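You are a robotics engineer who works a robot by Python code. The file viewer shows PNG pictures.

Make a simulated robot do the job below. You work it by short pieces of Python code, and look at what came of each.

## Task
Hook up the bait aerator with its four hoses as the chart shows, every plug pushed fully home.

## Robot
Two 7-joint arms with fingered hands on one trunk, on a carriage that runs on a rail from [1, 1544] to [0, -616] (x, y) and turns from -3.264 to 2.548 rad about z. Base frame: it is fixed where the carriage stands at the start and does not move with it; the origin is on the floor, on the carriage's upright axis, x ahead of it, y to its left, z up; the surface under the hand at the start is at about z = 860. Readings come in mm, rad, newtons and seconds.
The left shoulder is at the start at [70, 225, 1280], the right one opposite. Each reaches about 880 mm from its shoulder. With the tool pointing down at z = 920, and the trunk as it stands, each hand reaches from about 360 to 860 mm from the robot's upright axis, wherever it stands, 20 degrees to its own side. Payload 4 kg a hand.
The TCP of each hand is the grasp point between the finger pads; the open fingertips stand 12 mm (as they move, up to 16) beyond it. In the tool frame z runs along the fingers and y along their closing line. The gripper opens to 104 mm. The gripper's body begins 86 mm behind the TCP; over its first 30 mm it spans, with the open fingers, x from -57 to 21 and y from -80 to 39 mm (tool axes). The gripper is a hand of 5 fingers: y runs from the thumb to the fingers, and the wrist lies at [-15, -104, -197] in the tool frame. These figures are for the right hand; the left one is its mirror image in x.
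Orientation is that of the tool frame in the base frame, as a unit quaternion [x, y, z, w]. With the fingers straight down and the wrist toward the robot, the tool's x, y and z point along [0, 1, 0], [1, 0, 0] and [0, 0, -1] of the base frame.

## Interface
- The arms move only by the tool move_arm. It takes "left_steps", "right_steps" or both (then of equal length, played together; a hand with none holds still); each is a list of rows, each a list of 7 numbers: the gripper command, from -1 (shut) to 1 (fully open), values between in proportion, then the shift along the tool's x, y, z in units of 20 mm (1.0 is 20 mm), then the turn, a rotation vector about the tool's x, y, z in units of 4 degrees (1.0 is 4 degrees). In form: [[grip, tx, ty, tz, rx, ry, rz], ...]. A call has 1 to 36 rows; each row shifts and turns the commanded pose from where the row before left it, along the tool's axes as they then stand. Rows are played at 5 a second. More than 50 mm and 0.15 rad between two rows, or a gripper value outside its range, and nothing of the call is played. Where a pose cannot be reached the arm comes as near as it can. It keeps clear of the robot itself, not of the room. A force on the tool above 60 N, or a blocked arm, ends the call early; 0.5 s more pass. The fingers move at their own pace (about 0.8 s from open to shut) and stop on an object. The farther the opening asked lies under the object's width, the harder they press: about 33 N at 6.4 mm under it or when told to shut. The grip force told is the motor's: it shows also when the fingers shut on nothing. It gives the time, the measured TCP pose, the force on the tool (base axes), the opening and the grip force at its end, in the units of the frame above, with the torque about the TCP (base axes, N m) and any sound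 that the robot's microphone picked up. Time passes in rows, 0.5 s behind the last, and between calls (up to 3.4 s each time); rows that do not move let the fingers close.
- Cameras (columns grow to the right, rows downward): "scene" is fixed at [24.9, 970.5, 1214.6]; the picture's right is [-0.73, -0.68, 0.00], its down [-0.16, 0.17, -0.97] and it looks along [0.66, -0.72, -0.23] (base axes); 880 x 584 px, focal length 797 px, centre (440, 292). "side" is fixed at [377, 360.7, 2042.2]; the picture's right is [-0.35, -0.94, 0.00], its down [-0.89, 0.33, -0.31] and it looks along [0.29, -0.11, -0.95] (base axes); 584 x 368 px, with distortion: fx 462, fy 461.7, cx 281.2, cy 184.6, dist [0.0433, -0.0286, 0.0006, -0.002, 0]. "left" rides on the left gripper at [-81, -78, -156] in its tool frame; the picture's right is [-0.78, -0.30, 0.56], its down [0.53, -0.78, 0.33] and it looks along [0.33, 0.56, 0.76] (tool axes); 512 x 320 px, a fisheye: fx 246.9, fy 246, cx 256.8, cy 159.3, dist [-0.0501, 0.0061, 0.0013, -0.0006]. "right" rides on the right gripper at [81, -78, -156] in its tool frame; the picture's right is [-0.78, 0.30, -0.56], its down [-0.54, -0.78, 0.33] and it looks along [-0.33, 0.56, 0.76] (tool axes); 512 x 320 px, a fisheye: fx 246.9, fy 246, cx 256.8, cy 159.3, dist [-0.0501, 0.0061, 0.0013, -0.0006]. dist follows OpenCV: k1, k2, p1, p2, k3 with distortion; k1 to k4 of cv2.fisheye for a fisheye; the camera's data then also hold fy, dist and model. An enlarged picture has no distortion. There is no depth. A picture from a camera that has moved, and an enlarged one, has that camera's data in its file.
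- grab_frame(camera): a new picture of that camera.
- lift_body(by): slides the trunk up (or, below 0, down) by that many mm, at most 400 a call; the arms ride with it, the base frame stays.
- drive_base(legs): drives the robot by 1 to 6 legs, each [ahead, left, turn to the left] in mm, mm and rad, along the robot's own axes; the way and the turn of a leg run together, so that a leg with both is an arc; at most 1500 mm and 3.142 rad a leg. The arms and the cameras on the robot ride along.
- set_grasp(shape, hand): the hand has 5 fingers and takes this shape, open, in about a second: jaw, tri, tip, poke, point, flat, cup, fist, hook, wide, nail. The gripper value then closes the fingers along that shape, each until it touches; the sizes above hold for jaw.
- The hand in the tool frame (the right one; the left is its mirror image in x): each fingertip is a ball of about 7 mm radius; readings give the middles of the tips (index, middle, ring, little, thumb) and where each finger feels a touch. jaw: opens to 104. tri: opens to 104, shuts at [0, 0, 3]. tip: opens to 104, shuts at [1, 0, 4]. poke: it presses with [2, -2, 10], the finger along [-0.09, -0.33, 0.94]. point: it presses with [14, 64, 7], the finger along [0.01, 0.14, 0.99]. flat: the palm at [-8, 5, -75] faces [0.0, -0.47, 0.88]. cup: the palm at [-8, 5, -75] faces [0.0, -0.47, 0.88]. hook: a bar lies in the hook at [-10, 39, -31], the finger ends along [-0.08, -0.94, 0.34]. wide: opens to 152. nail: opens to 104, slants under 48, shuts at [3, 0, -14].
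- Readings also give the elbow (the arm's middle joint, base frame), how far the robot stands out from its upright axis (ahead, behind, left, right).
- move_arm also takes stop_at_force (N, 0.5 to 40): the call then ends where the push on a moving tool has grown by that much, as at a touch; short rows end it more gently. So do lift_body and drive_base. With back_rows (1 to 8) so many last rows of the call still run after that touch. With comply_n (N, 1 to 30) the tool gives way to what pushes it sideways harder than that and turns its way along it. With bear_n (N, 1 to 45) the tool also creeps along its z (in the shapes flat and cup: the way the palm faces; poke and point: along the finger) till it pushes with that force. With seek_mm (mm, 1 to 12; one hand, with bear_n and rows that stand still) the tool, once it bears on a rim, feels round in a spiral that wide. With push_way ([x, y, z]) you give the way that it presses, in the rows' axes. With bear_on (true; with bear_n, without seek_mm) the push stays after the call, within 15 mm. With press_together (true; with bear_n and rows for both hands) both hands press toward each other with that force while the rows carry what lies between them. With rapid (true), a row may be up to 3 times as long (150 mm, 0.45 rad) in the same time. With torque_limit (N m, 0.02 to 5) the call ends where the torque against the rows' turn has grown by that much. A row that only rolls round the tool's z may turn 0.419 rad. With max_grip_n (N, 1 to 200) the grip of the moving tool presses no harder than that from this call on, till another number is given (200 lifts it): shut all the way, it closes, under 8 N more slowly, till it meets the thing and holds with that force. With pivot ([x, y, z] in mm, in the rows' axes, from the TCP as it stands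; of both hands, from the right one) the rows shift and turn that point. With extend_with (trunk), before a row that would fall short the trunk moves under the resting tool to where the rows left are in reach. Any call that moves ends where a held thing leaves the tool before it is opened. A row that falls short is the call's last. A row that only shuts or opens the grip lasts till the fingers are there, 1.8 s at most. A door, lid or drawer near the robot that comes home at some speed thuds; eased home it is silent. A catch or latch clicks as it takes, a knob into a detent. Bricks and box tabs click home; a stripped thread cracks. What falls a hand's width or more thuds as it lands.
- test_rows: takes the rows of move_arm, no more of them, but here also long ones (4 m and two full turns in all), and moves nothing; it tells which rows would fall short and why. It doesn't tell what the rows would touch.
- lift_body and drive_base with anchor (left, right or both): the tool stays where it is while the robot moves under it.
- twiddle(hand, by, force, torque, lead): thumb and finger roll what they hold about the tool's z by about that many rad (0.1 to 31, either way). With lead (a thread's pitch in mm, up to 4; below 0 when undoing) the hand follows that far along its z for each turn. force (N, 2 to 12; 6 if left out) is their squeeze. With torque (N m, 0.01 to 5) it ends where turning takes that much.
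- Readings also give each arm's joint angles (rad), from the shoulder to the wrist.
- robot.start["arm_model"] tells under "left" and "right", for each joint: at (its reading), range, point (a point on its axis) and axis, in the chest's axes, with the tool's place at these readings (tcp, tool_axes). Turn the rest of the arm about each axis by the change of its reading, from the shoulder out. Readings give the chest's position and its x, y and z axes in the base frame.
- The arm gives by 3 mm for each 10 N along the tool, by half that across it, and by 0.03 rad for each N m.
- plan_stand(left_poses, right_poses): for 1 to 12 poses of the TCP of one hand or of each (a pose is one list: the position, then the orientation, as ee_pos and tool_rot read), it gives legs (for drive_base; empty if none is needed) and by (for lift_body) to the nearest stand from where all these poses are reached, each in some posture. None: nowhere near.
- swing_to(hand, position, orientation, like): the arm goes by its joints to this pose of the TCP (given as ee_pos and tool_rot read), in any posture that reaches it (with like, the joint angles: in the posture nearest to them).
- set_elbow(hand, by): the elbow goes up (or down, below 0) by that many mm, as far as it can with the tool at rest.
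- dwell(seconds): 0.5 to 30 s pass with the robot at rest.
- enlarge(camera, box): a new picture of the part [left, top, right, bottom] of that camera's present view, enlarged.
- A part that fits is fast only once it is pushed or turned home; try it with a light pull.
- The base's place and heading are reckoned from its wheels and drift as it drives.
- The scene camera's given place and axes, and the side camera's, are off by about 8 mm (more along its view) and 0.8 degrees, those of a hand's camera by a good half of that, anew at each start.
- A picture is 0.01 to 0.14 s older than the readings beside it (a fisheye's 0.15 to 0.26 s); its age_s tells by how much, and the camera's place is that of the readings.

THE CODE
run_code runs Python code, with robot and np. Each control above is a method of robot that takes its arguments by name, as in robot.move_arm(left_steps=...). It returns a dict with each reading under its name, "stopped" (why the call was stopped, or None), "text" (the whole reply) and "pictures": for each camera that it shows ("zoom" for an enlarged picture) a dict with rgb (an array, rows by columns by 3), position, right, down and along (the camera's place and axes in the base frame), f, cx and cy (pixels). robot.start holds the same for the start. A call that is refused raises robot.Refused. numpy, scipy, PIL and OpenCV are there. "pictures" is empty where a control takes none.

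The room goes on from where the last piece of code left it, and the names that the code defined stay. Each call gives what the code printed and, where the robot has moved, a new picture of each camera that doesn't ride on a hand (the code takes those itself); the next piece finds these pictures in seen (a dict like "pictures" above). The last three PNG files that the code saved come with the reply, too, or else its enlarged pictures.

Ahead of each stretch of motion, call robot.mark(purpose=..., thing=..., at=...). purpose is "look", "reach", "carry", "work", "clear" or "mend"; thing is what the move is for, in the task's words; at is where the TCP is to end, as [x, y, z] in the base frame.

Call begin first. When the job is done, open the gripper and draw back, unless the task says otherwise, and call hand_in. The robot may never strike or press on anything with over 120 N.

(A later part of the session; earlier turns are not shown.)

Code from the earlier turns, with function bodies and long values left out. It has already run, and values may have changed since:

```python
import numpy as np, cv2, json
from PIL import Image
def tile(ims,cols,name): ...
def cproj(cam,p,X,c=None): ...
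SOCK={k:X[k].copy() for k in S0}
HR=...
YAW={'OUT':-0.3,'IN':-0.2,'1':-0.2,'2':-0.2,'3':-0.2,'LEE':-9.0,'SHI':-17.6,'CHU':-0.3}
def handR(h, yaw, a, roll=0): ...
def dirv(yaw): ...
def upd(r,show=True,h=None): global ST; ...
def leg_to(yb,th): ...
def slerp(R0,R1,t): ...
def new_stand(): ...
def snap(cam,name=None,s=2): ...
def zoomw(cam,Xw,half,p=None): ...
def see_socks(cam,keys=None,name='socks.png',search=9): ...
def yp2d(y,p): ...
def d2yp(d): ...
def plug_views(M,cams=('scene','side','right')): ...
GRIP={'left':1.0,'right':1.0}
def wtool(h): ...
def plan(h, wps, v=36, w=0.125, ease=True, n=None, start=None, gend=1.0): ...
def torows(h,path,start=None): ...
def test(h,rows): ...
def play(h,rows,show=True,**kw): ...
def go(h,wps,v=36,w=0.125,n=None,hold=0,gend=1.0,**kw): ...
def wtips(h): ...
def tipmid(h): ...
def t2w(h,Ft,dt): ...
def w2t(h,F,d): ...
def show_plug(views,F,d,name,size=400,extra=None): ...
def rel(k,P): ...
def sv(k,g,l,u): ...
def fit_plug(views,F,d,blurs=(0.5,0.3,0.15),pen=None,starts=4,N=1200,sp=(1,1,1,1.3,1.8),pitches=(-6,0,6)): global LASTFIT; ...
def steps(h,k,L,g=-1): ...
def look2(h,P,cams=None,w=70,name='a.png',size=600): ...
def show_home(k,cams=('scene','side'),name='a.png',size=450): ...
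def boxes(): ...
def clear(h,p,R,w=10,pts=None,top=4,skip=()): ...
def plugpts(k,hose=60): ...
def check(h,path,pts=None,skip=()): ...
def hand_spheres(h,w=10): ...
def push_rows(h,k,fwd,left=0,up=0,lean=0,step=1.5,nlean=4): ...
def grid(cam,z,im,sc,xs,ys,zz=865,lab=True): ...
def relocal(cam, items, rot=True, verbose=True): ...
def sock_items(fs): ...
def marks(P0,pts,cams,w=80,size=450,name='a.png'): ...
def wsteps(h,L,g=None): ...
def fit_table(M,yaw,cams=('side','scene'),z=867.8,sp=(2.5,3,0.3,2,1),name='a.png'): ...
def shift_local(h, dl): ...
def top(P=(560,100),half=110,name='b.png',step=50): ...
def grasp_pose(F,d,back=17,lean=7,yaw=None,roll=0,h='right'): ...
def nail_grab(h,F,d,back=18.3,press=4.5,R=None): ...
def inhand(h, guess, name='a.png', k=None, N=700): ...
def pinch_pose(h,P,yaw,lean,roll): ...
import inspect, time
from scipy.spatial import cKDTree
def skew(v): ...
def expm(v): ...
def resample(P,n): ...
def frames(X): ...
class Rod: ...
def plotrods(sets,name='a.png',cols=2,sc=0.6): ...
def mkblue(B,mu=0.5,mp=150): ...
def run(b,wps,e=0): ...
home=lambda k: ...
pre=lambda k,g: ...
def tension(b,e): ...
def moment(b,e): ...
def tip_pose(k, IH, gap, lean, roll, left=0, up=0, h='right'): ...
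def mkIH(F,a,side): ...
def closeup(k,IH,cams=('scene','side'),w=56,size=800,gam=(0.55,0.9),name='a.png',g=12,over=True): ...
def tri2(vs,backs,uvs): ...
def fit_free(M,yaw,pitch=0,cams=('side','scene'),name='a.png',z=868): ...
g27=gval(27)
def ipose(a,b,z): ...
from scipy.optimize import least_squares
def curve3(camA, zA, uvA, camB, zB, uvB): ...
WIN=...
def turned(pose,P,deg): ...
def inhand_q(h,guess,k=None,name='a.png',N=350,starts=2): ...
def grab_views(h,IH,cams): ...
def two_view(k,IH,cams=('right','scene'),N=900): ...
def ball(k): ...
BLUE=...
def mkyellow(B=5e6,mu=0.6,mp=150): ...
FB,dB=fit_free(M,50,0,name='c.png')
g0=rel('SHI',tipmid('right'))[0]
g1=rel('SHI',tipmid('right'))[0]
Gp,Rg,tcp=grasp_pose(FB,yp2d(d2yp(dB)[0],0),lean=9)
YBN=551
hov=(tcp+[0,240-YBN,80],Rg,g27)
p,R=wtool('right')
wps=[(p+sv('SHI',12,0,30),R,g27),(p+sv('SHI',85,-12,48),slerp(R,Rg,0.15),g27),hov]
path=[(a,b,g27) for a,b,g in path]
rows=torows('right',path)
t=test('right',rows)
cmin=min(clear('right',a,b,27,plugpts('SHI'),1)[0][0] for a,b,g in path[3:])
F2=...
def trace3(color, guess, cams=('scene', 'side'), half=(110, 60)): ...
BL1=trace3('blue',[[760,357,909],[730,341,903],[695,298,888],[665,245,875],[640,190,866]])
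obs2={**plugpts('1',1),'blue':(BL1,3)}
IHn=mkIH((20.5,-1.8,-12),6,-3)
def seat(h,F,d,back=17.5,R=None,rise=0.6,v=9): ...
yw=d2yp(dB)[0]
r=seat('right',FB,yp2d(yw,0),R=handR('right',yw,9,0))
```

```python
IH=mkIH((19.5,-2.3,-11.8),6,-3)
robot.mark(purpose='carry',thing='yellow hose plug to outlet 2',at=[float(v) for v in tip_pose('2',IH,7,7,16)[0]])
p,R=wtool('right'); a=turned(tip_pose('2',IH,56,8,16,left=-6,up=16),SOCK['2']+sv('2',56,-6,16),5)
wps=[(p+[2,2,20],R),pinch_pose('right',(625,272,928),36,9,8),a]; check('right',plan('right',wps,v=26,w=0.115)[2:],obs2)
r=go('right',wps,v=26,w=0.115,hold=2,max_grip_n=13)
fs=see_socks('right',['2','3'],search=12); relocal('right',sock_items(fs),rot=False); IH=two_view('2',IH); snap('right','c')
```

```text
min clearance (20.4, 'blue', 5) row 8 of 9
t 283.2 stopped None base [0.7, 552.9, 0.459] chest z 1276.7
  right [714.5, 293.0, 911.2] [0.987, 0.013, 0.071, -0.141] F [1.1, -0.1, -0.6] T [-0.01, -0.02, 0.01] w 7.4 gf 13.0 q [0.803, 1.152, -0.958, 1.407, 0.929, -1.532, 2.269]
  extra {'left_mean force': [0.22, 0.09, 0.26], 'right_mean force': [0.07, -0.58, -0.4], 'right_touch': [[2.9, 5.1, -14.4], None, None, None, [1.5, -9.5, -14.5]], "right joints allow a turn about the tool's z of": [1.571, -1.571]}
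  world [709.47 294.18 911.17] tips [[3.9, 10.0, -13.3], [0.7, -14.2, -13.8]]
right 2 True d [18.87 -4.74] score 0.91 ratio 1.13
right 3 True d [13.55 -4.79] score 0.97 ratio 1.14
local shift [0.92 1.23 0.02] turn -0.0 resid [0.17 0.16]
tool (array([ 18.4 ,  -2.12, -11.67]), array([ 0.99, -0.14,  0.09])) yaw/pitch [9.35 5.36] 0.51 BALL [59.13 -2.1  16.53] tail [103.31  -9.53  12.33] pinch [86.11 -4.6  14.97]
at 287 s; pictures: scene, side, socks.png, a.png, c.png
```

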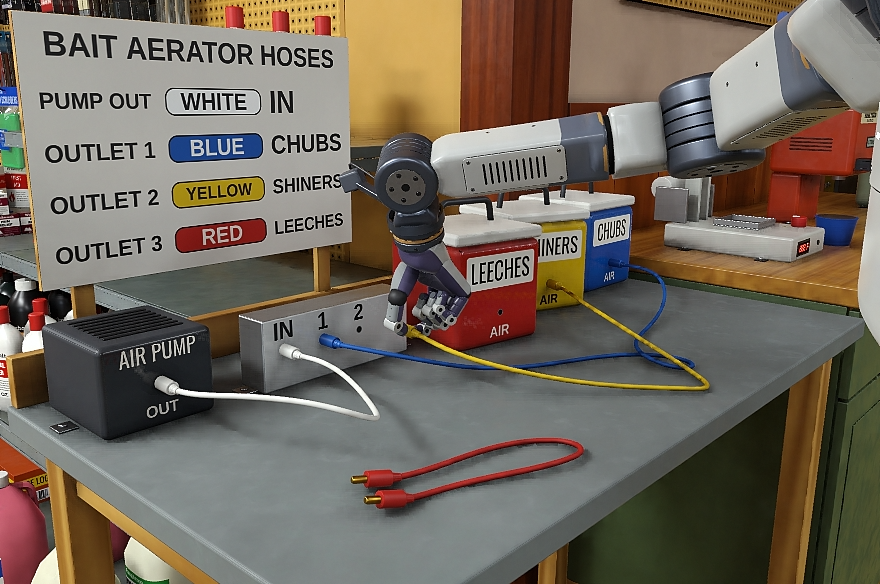

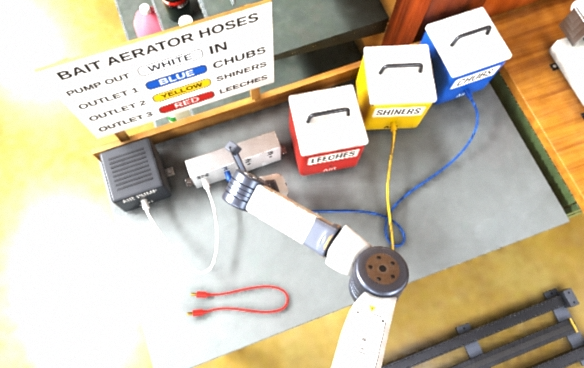

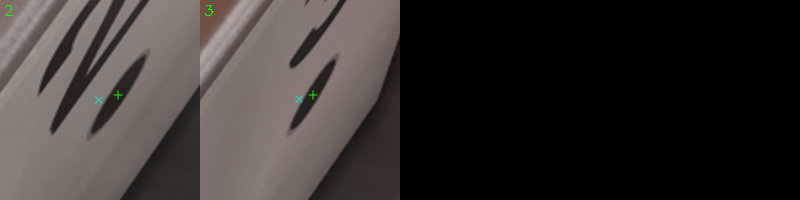

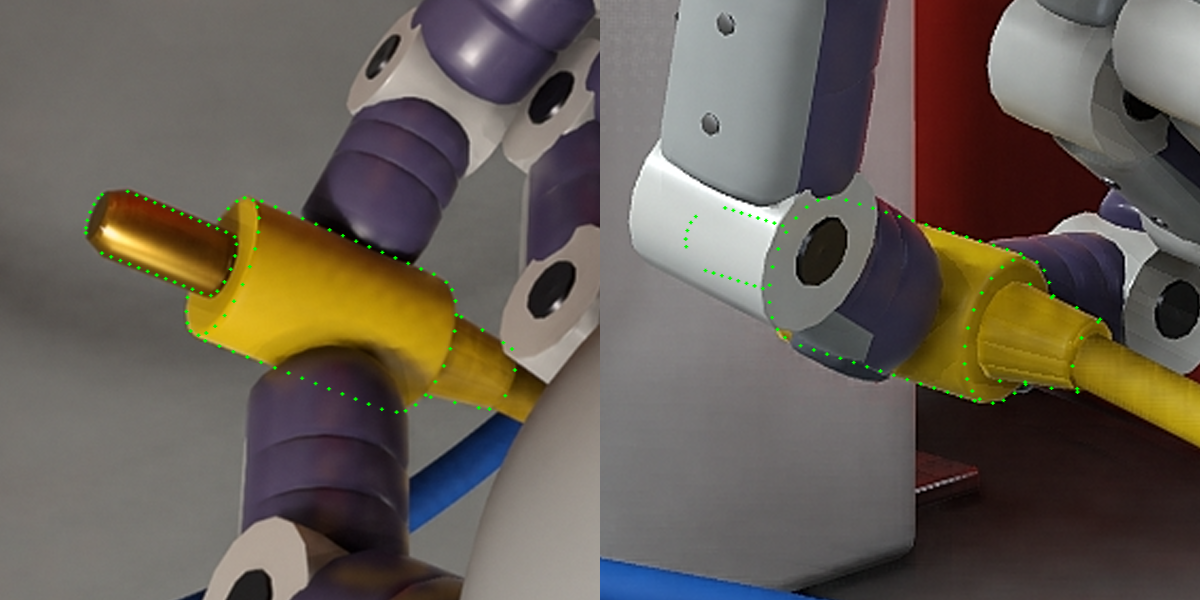

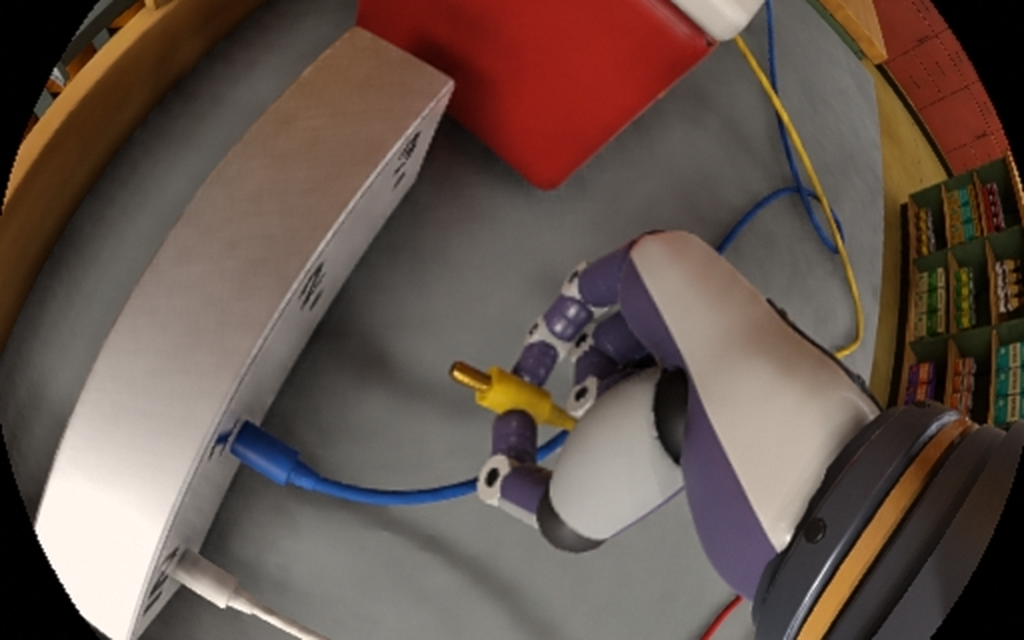

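```python
a=tip_pose('2',IH,7,5,16); check('right',plan('right',[a],v=18),obs2)
r=go('right',[a],v=18,w=0.07,hold=2)
vw=plug_views(SOCK['1']+sv('1',18,0,0),('side','right')); vs=grab_views('right',IH,('right','scene'))
F,d=t2w('right',*IH); F2,d2,sc=fit_plug(vs,F,d,(0.5,0.3,0.15),N=800,sp=(1,1,1,1.3,1.8),starts=3); IH=w2t('right',F2,d2)
print('tool',IH,'yaw/pitch',d2yp(d2),round(sc,2),'BALL',rel('2',F2+11*d2),'tail',rel('2',F2-34*d2),'pinch',rel('2',tipmid('right'))); show_plug(vs,F2,d2,'a.png',600)
Fw=SOCK['1'].copy(); dw=yp2d(1.5,1.5)
Fh,dh,sc=fit_plug([vw[-1]],Fw,dw,(0.5,0.2),N=600,sp=(1,1,0.3,0.5,0.5),starts=2,pen=lambda F_,d_:0.3*((F_-24*d_)[2]-(Fw-24*dw)[2])**2+10*((d_-dw)**2).sum(),pitches=(0,)); print('blue plug seen at',rel('1',Fh),d2yp(dh),sc); show_plug([vw[-1]],Fh,dh,'b.png',500)
```

```text
min clearance (11.0, '1plug', 5) row 4 of 5
t 292.4 stopped None base [0.7, 552.9, 0.459] chest z 1278.4
  right [762.1, 298.3, 896.3] [0.987, -0.074, 0.053, -0.136] F [-0.1, 1.1, -0.8] T [0.0, 0.02, 0.01] w 8.2 gf 12.7 q [0.955, 0.93, -0.988, 1.002, 0.892, -1.585, 2.217]
  extra {'left_mean force': [0.41, -0.26, 0.37], 'right_mean force': [0.45, -0.49, 0.24], 'right_touch': [[3.4, 5.5, -13.6], None, None, None, [2.9, -9.2, -14.6]], "right joints allow a turn about the tool's z of": [0.524, -1.745]}
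  world [757.99 300.7  896.29] tips [[3.6, 9.6, -13.6], [2.9, -14.4, -14.9]]
tool (array([ 19.19,  -2.39, -11.96]), array([ 0.99, -0.12,  0.04])) yaw/pitch [-1.95  4.43] 0.45 BALL [10.19 -1.57  0.86] tail [55.03 -0.2  -2.62] pinch [37.12  0.68  0.86]
blue plug seen at [ 0.03 -2.51 -0.09] [1.45 1.29] 0.2521934599762338
at 293 s; pictures: scene, side, a.png, b.png
```

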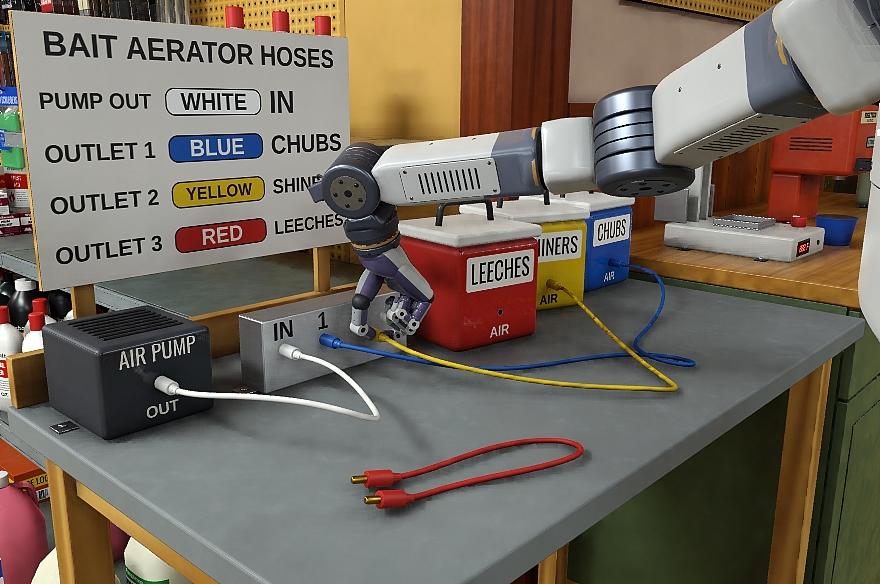

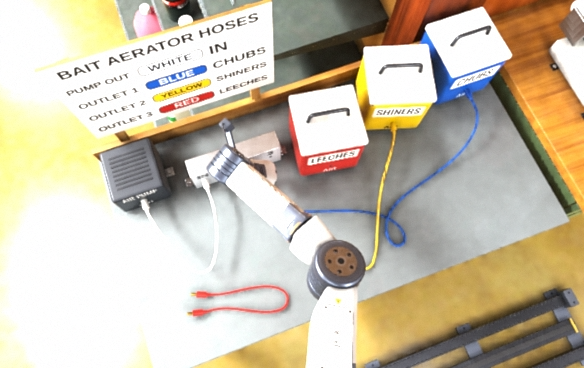

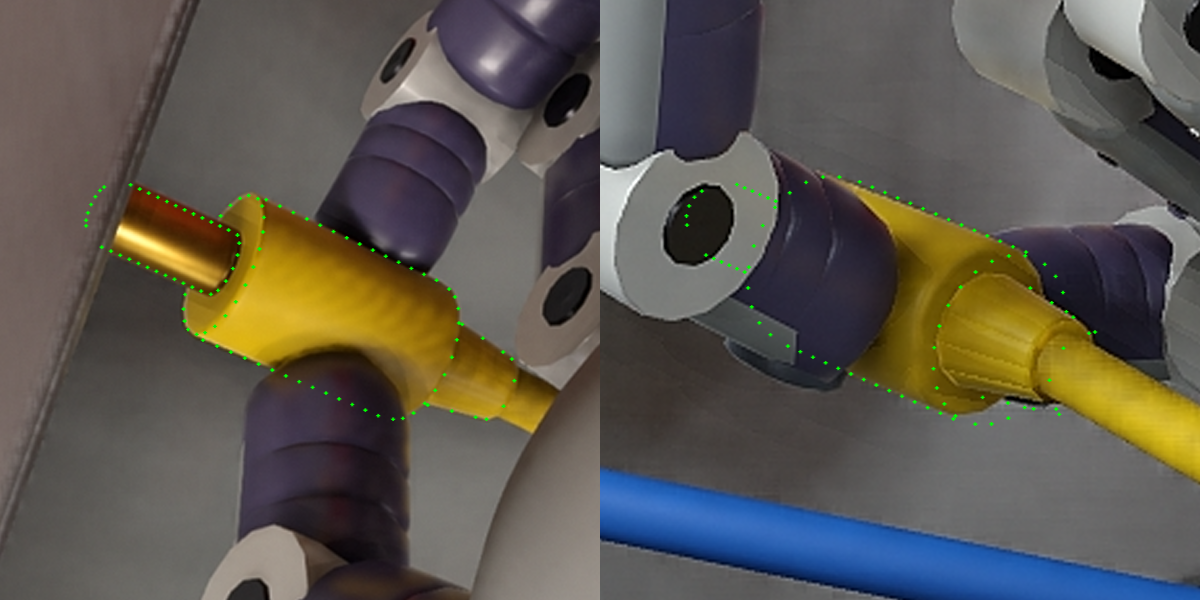

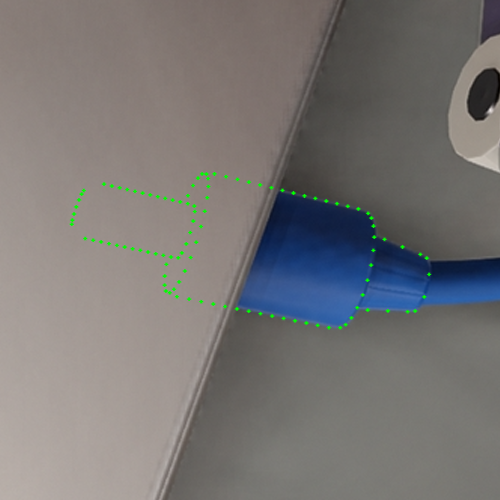

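```python
shift_local('right',np.array([0,-2.3,0])); IH=two_view('2',IH,N=800); b=ball('2')
if np.hypot(b[1],b[2])<2.6:
    robot.mark(purpose='work',thing='push the yellow plug into outlet 2',at=[float(v) for v in wtool('right')[0]+sv('2',-21,0,0)])
    f=(b[0]+4.5)/9; L=[(f*1.2,-b[1]*0.6,-b[2]*0.5),(f*1.2,-b[1]*0.4,-b[2]*0.4)]+[(f,0,0)]*4+[(f*0.87,0.1,0.5)]*3
    r=play('right',steps('right','2',L),stop_at_force=6,max_grip_n=24); print('ball',ball('2'),'pinch',rel('2',tipmid('right')))
    vs,backs=closeup('2',IH,cams=('scene','right'),w=80,g=22,gam=(0.8,0.9),name='b.png')
```

```text
tool (array([ 19.57,  -2.97, -12.42]), array([ 0.99, -0.13,  0.07])) yaw/pitch [-0.89  3.1 ] 0.5 BALL [9.79 1.31 1.23] tail [54.72  1.85 -1.2 ] pinch [37.13  2.98  0.86]
t 298.9 stopped None base [0.7, 552.9, 0.459] chest z 1278.0
  right [774.0, 296.2, 895.3] [0.986, -0.074, 0.053, -0.136] F [-3.8, 0.1, -0.5] T [-0.02, -0.08, 0.04] w 7.3 gf 23.8 q [0.986, 0.89, -0.991, 0.913, 0.874, -1.566, 2.171]
  extra {'right_touch': [[2.6, 6.2, -13.2], None, None, None, [2.3, -9.0, -15.1]], "right joints allow a turn about the tool's z of": [0.349, -1.745]}
  world [769.89 300.9  895.29] tips [[2.7, 10.2, -13.9], [1.5, -13.3, -15.7]]
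ball [-2.12 -0.76  0.24] pinch [26.53  0.14  0.05]
at 299 s; pictures: scene, side, a.png, b.png
```

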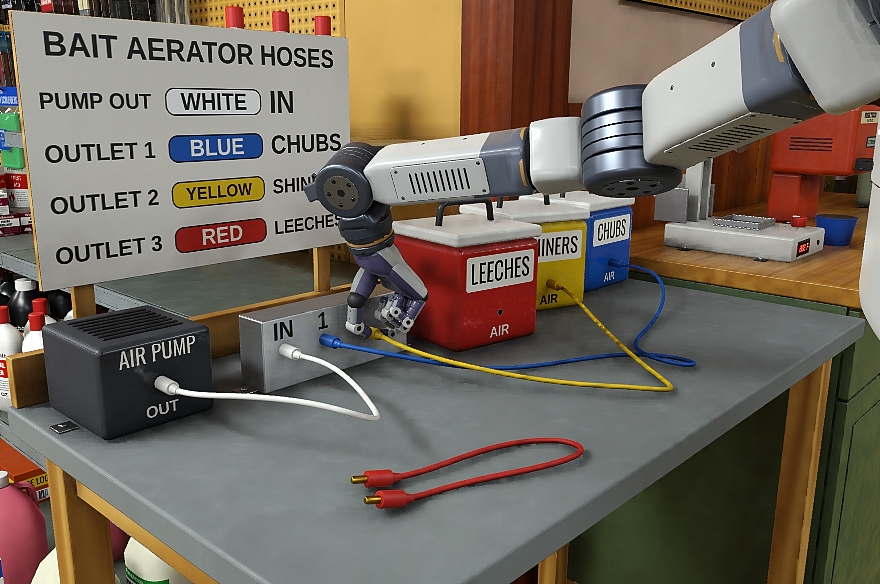

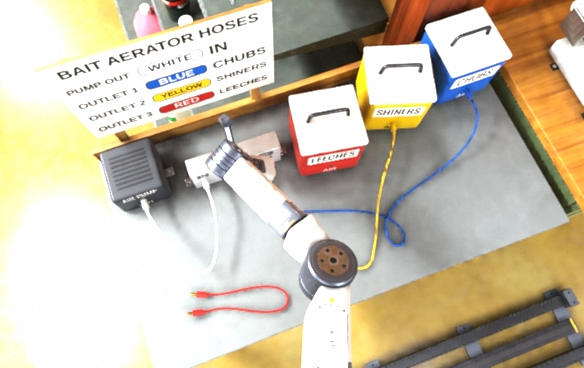

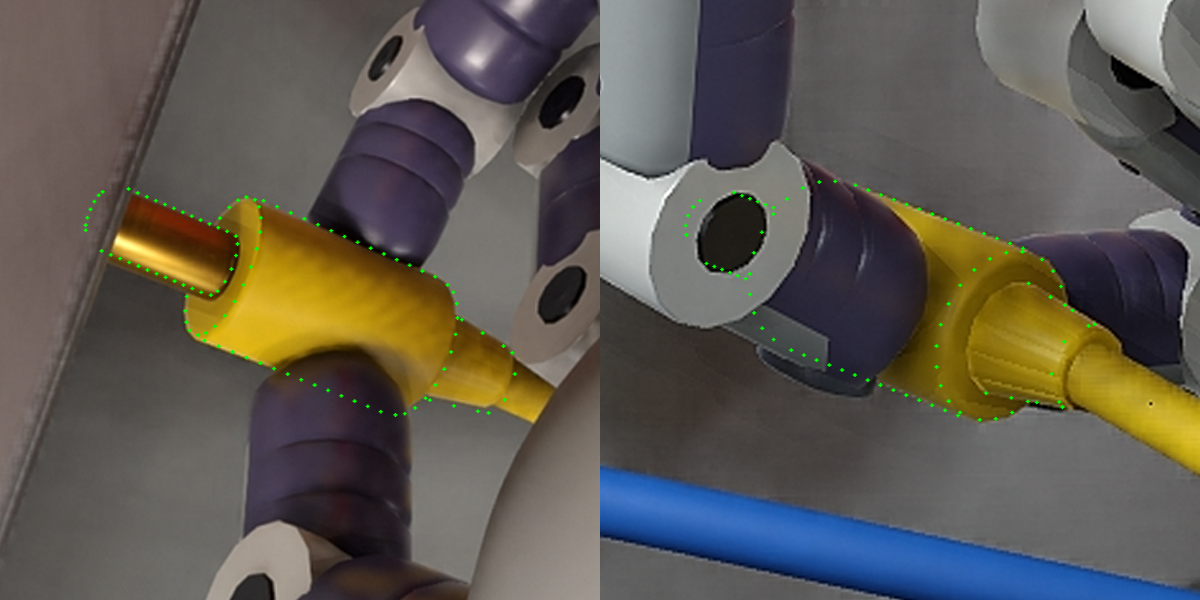

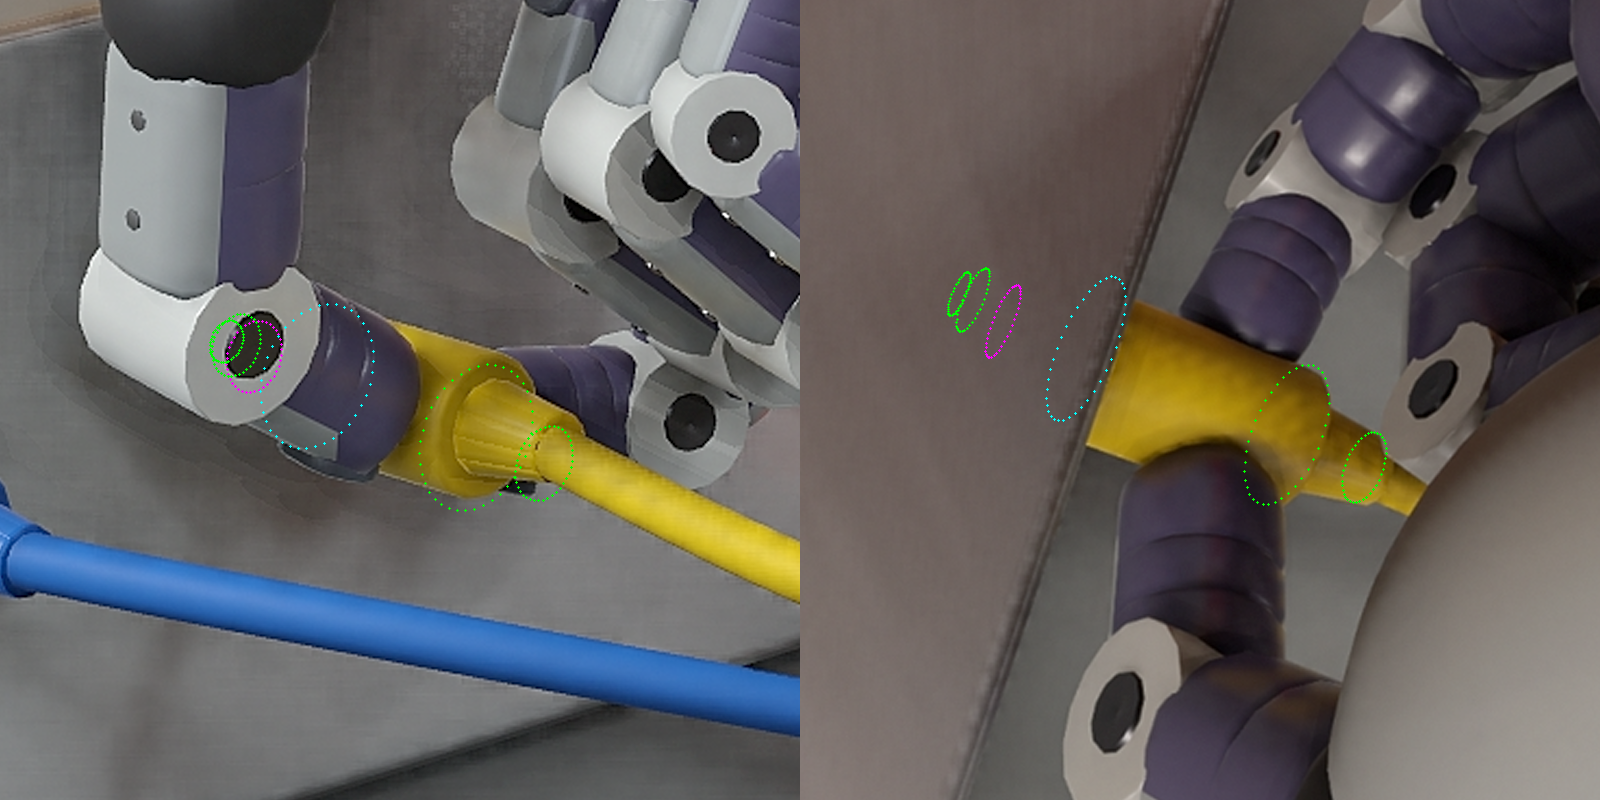

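```python
rows=push_rows('right','2',14.5,left=3.0,up=-0.4,lean=4,step=1.45,nlean=8)
r=play('right',rows,stop_at_force=13,max_grip_n=27); print('pinch',rel('2',tipmid('right')))
show_home('2',cams=('scene',),name='a.png',size=600)
```

```text
t 301.1 stopped None base [0.7, 552.9, 0.459] chest z 1277.9
  right [785.8, 297.7, 896.7] [0.984, -0.072, 0.088, -0.136] F [-14.2, -1.9, -0.5] T [0.02, -0.16, -0.04] w 7.3 gf 27.2 q [0.977, 0.887, -0.986, 0.916, 0.84, -1.511, 2.208]
  extra {'right_touch': [[2.8, 7.3, -13.6], None, None, None, [2.3, -8.2, -14.8]], "right joints allow a turn about the tool's z of": [0.524, -1.745], 'heard': 'snap'}
  world [781.69 302.4  896.69] tips [[2.7, 10.2, -13.9], [1.6, -12.6, -16.4]]
pinch [15.85  1.32  1.7 ]
at 301 s; pictures: scene, side, a.png
```

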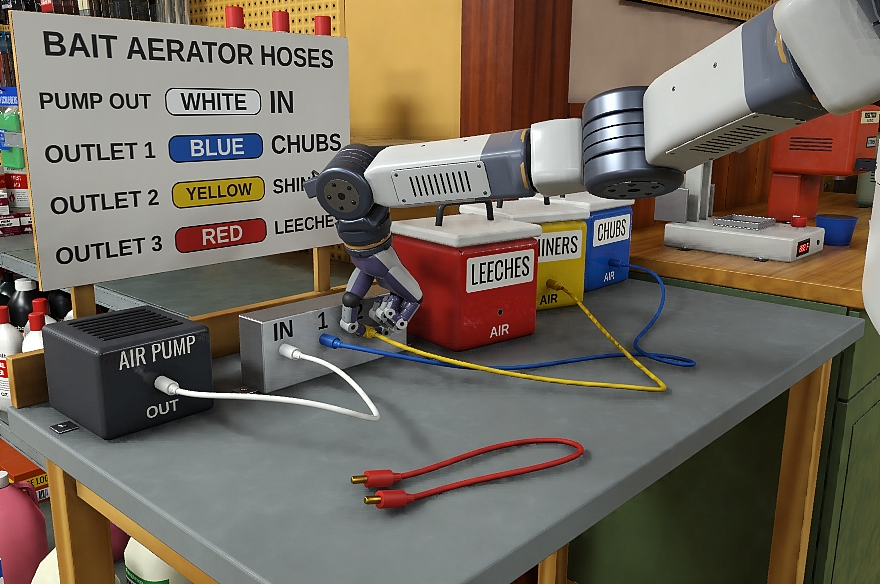

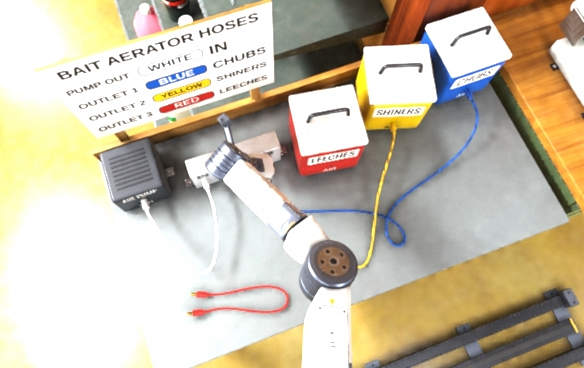

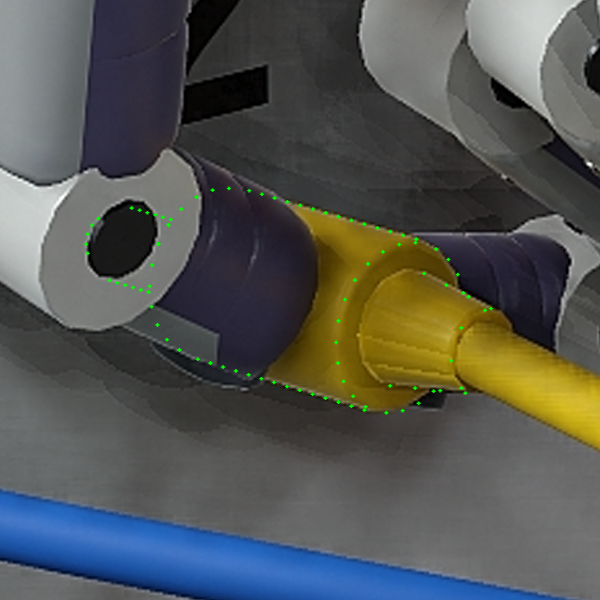

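```python
robot.mark(purpose='work',thing='light pull on the yellow plug in outlet 2',at=[float(v) for v in wtool('right')[0]+sv('2',3,0,0)])
L=[(-2.7,-1.1,0),(-2.7,-1.0,0),(-1.9,-0.7,0),(-1.3,-0.4,0),(0,0,0),(0,0,0)]
r=play('right',steps('right','2',L)); print('pinch',rel('2',tipmid('right')))
vs=plug_views(SOCK['2']+sv('2',10,0,0),('scene',)); show_plug(vs,SOCK['2'],dirv(0),'a.png',400); ima=np.array(Image.open('a.png'))
R1F,R1d=fit_free((528,513),70,9,z=870,name='b.png'); imb=np.array(Image.open('b.png')); R2F,R2d=fit_free((489,535),78,12,z=871,name='b.png'); imc=np.array(Image.open('b.png'))
tile([ima,imb,imc],1,'a.png'); top((560,400),75,'b.png')
```

```text
t 302.4 stopped None base [0.7, 552.9, 0.459] chest z 1278.5
  right [784.3, 295.3, 896.8] [0.984, -0.068, 0.088, -0.136] F [2.3, 2.3, 0.0] T [-0.03, 0.07, 0.11] w 7.2 gf 26.7 q [0.963, 0.906, -0.979, 0.953, 0.845, -1.513, 2.217]
  extra {'left_mean force': [-0.14, -0.05, 0.53], 'right_mean force': [1.33, 1.78, 0.15], 'right_touch': [[3.6, 5.5, -14.1], None, None, None, [2.5, -9.1, -15.0]], "right joints allow a turn about the tool's z of": [0.524, -1.745]}
  world [780.19 300.   896.79] tips [[2.7, 10.2, -13.9], [3.2, -12.8, -15.4]]
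pinch [16.44 -0.98  1.48]
[531.14 526.22 871.71] [69.69  9.07] 0.757
[491.05 547.44 874.59] [78.58 14.79] 0.738
at 302 s; pictures: scene, side, a.png, b.png
```

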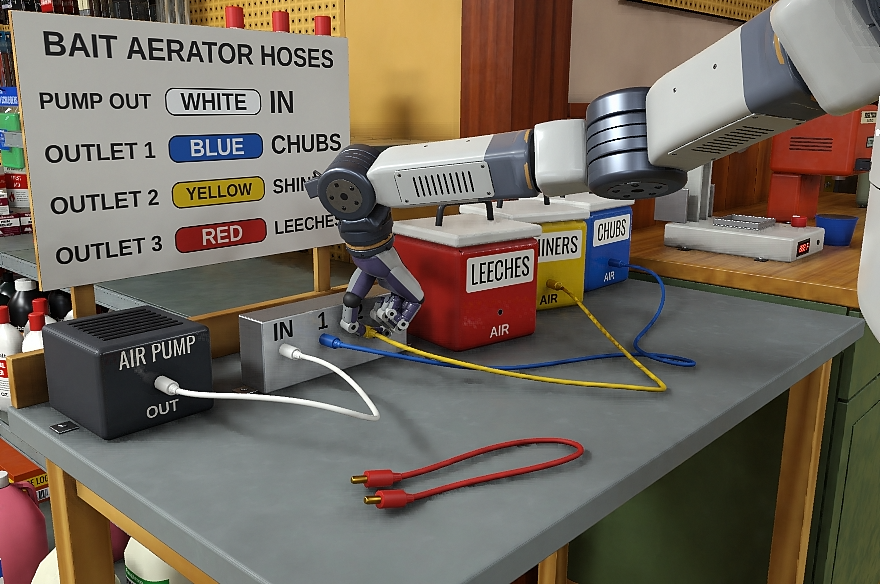

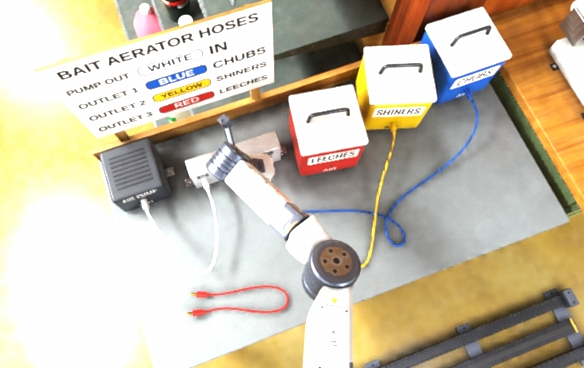

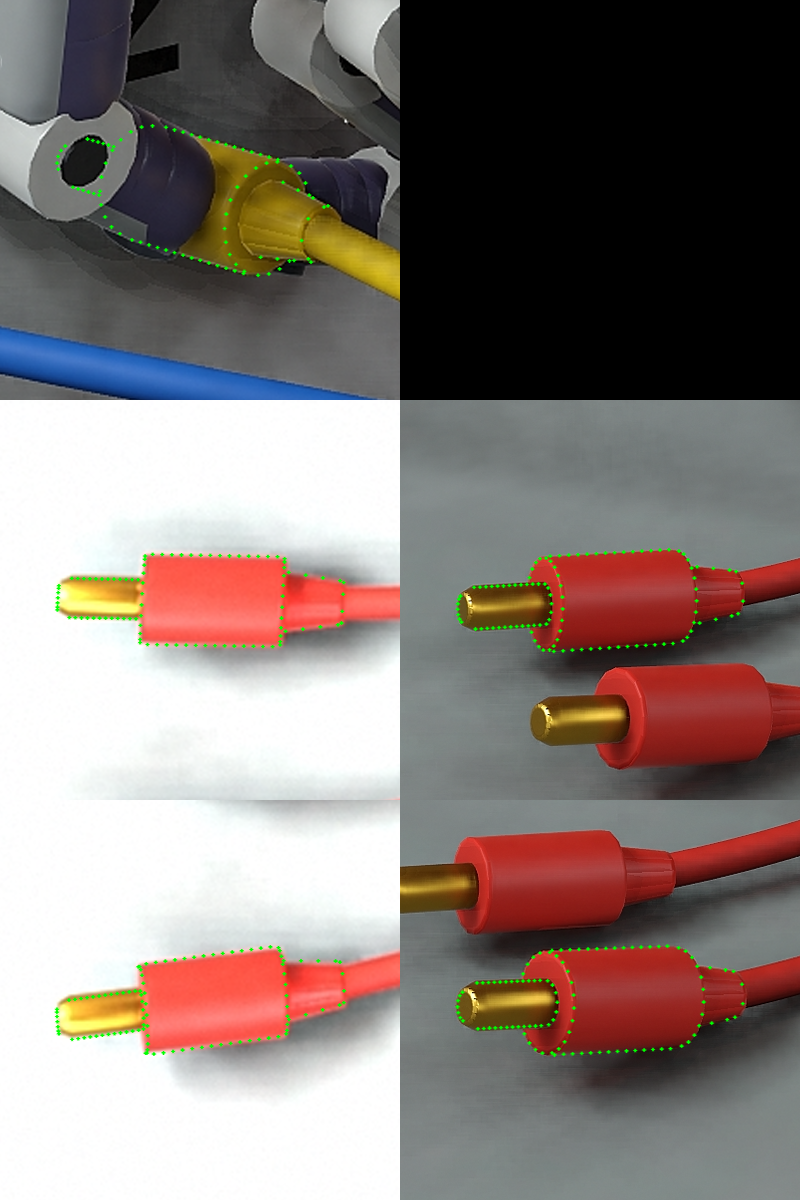

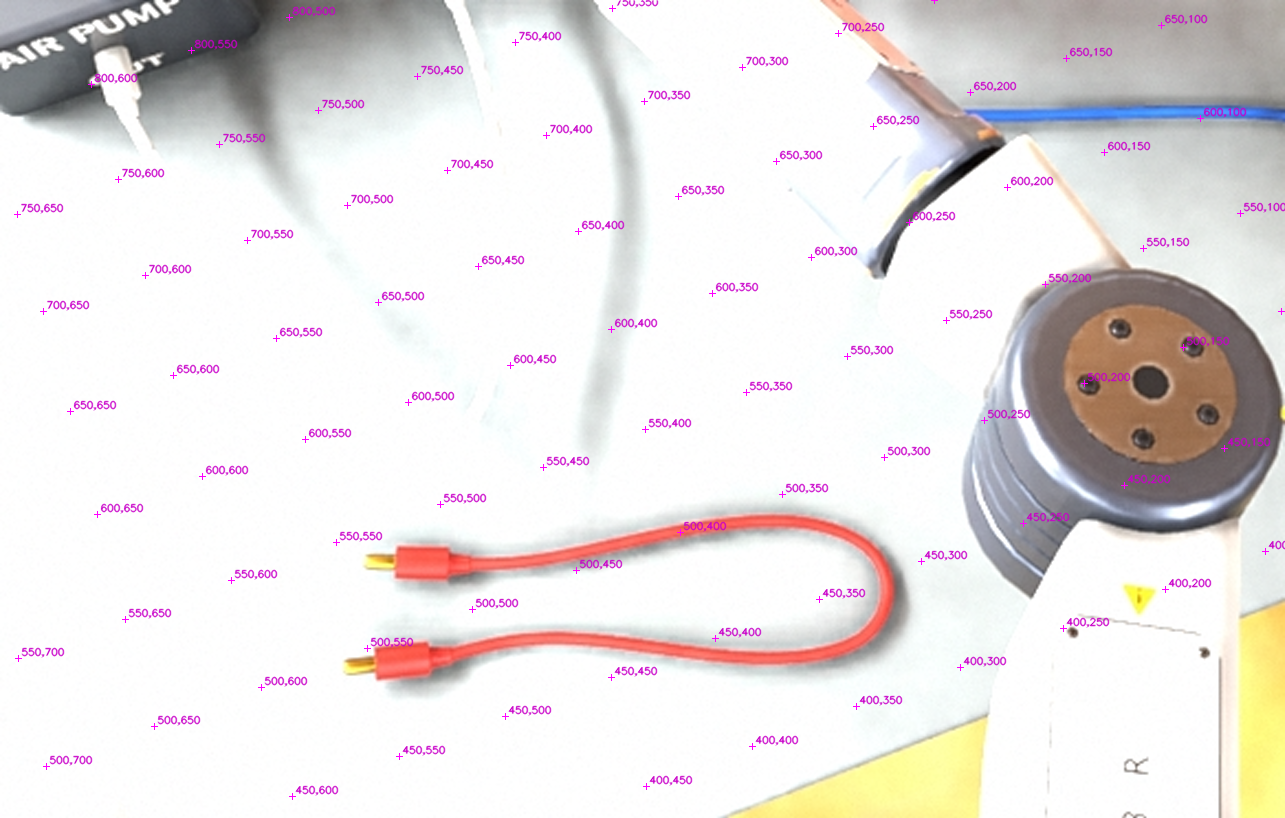

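```python
top((620,150),90,'b.png'); zs=zoomw('scene',np.array([620,170,880.]),100); Image.fromarray(zs['rgb']).resize((1760,1168),Image.LANCZOS).save('c.png')
YG=resample(np.array([[763,298,910],[720,292,903],[680,272,893],[620,238,878],[560,200,866],[510,160,863],[485,120,864],[505,85,872],[560,45,884],[630,-10,897],[690,-60,907],[744,-94,910.]]),200)
im=cv2.resize(zs['rgb'],None,fx=2,fy=2)
for X,c in((YG,(255,0,0)),(BLUE,(0,255,0))):
    for u in cproj('scene',zs,X[::3])*2: cv2.circle(im,(int(u[0]),int(u[1])),2,c,-1)
Image.fromarray(im).save('c.png')
```

```text
at 302 s; pictures: b.png, c.png
```

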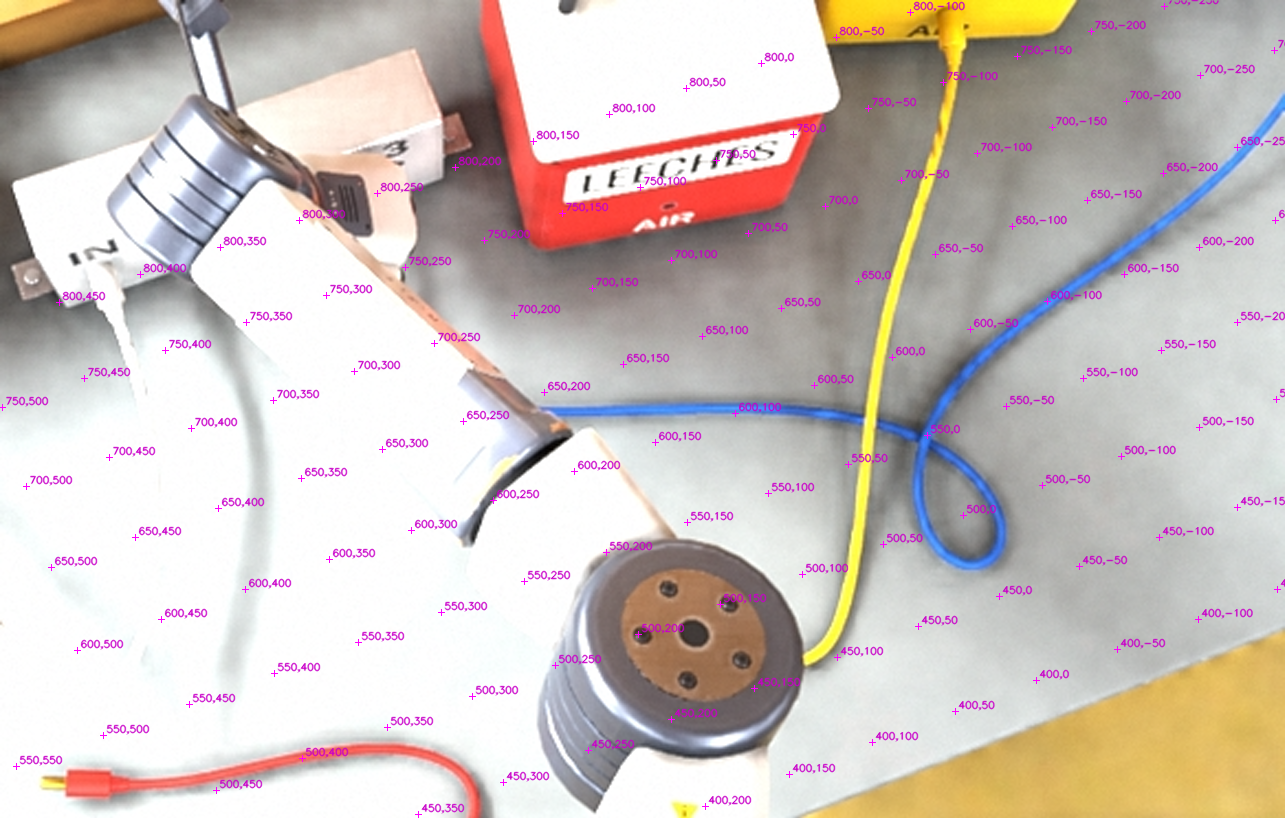

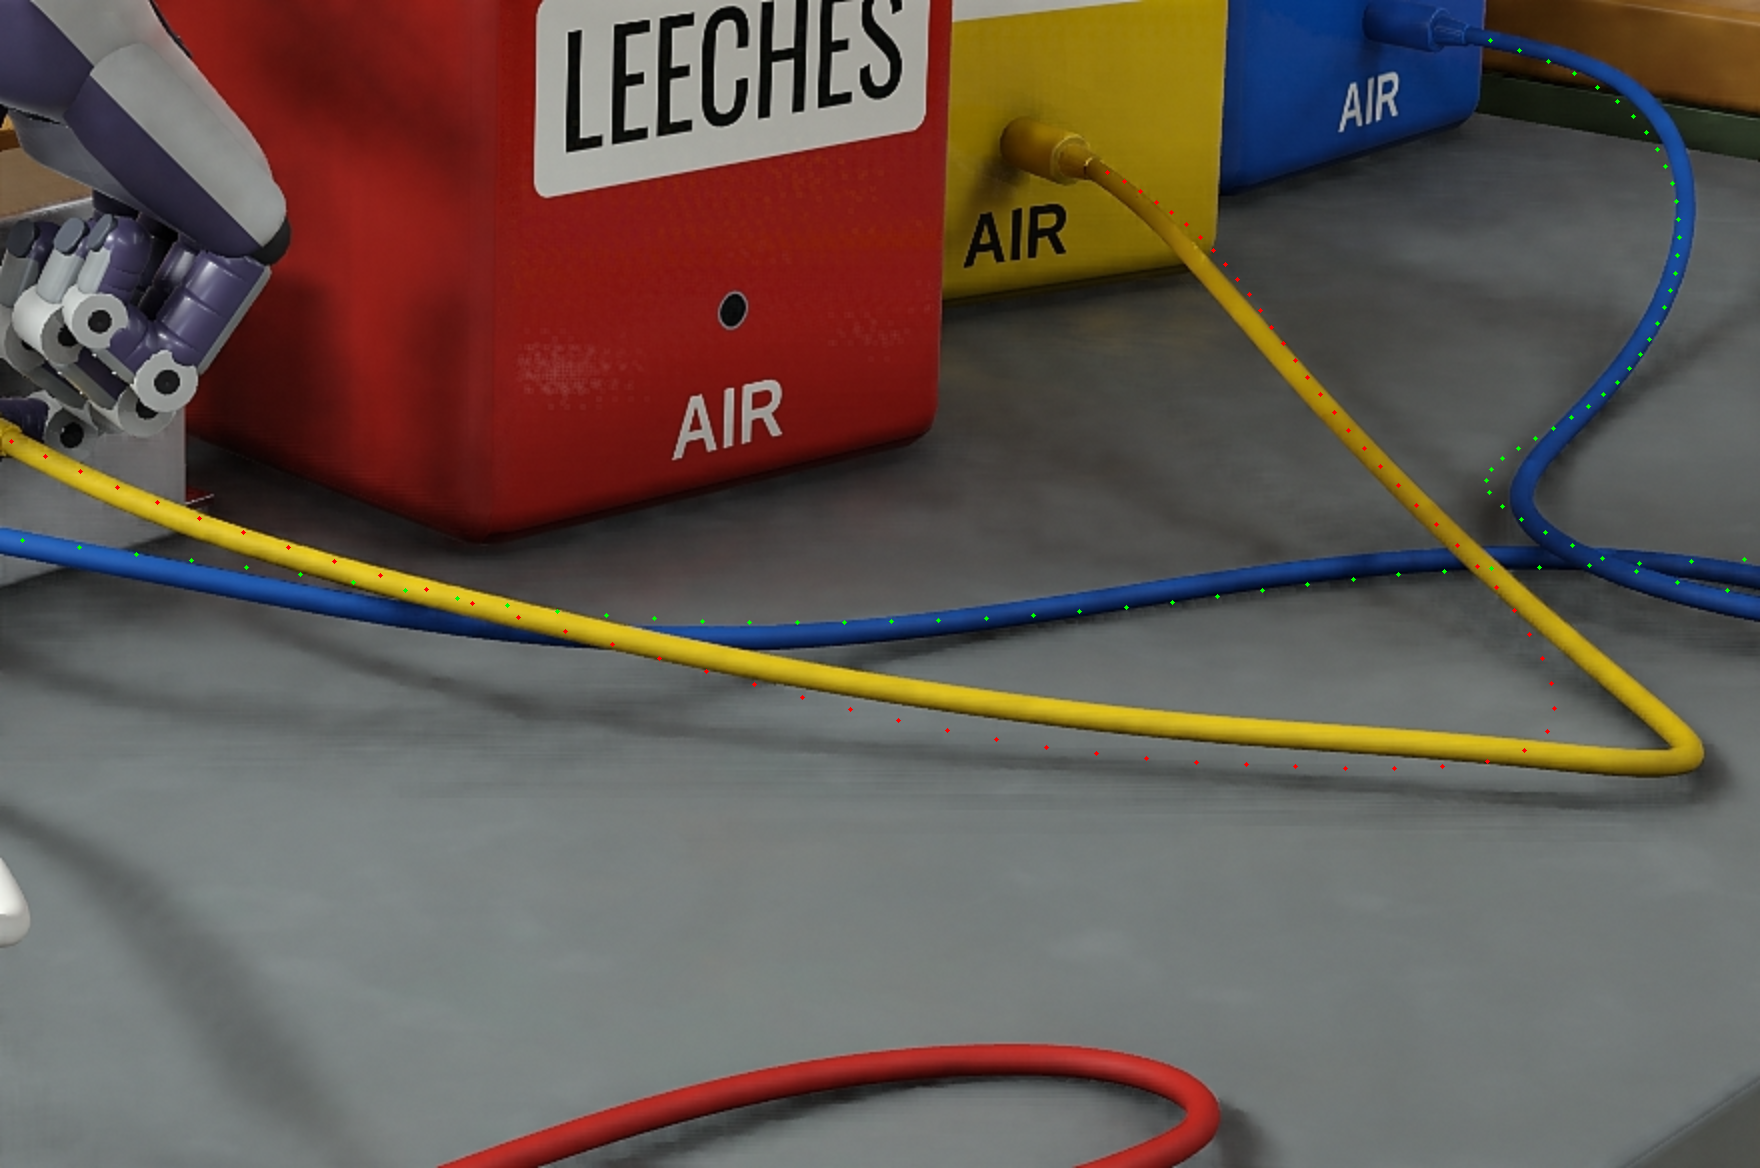

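```python
t0_=time.time()
YG=resample(np.array([[763,298,910],[720,292,903],[680,272,895],[620,240,885],[560,203,875],[500,160,868],[458,122,866],[458,92,868],[510,60,877],[565,33,886],[630,-10,897],[690,-58,905],[744,-94,910.]]),260)
WH=resample(np.vstack([WIN,[[573,488,910],[600,515,916],[660,542,918],[720,568,914],[761,578,910]]]),150)
OTH=np.vstack([BLUE,YG,WH,plugpts('1',1)['1plug'][0],plugpts('2',1)['2plug'][0]])
Pr=np.array(HR[0]).copy(); Pr[0]=R1F-34*R1d; Pr[-1]=R2F-34*R2d; Pr[1,2]=863; Pr[-2,2]=863
def mkred(B=5e6,mu=0.6,mp=150):
    rr=Rod(Pr[0]+48*yp2d(69.7,9+mp/30),Pr,Pr[-1]+48*yp2d(78.6,15+mp/30),B=B,mu=mu,mp=mp,seg=22); rr.settle(20); rr.other=(cKDTree(OTH),np.full(len(OTH),3.5)); return rr
sets=[]; yL=YAW['LEE']
paths={'low':[((540,520,915),70,6),((570,430,945),60,5),((610,300,950),45,5),((640,180,945),20,3),(pre('LEE',70)+[0,0,8],yL,0),(home('LEE'),yL)],
       'high':[((540,530,1000),70,9),((570,440,1080),55,12),((640,260,1080),25,12),((680,200,1000),20,5),((680,185,930),15,0),(pre('LEE',50)+[0,0,8],yL,0),(home('LEE'),yL)]}
for mp,mu in((60,0.5),(150,0.7)):
    r0=mkred(mp=mp,mu=mu); X=r0.nodes(); print('rest',X[0],X[-1])
    for nm,wps in paths.items():
        b,rec=run(r0,wps); X=b.nodes(); print(nm,mp,mu,'R2 tip',X[-1],d2yp((X[-1]-X[-2])/48),'moment',moment(b,0)); sets.append((f'{nm} {mp} {mu}',[BLUE,YG,WH]+rec))
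plotrods(sets,sc=0.62); print(time.time()-t0_)
```

```text
rest [535.87 539.31 871.72] [493.45 560.92 875.55]
low 60 0.5 R2 tip [614.78 312.89 870.88] [60.98  7.45] moment [ -0.36 -26.25   0.75]
high 60 0.5 R2 tip [642.04 299.42 872.8 ] [48.03 12.08] moment [ -1.03 -28.18  -5.11]
rest [535.83 539.18 871.63] [493.21 560.74 875.49]
low 150 0.7 R2 tip [514.74 335.9  871.74] [95.48 10.96] moment [ -0.49 -30.34   2.16]
high 150 0.7 R2 tip [534.88 336.42 871.63] [90.11 10.8 ] moment [ -0.77 -30.12   1.7 ]
10.262149333953857
at 302 s; pictures: a.png
```

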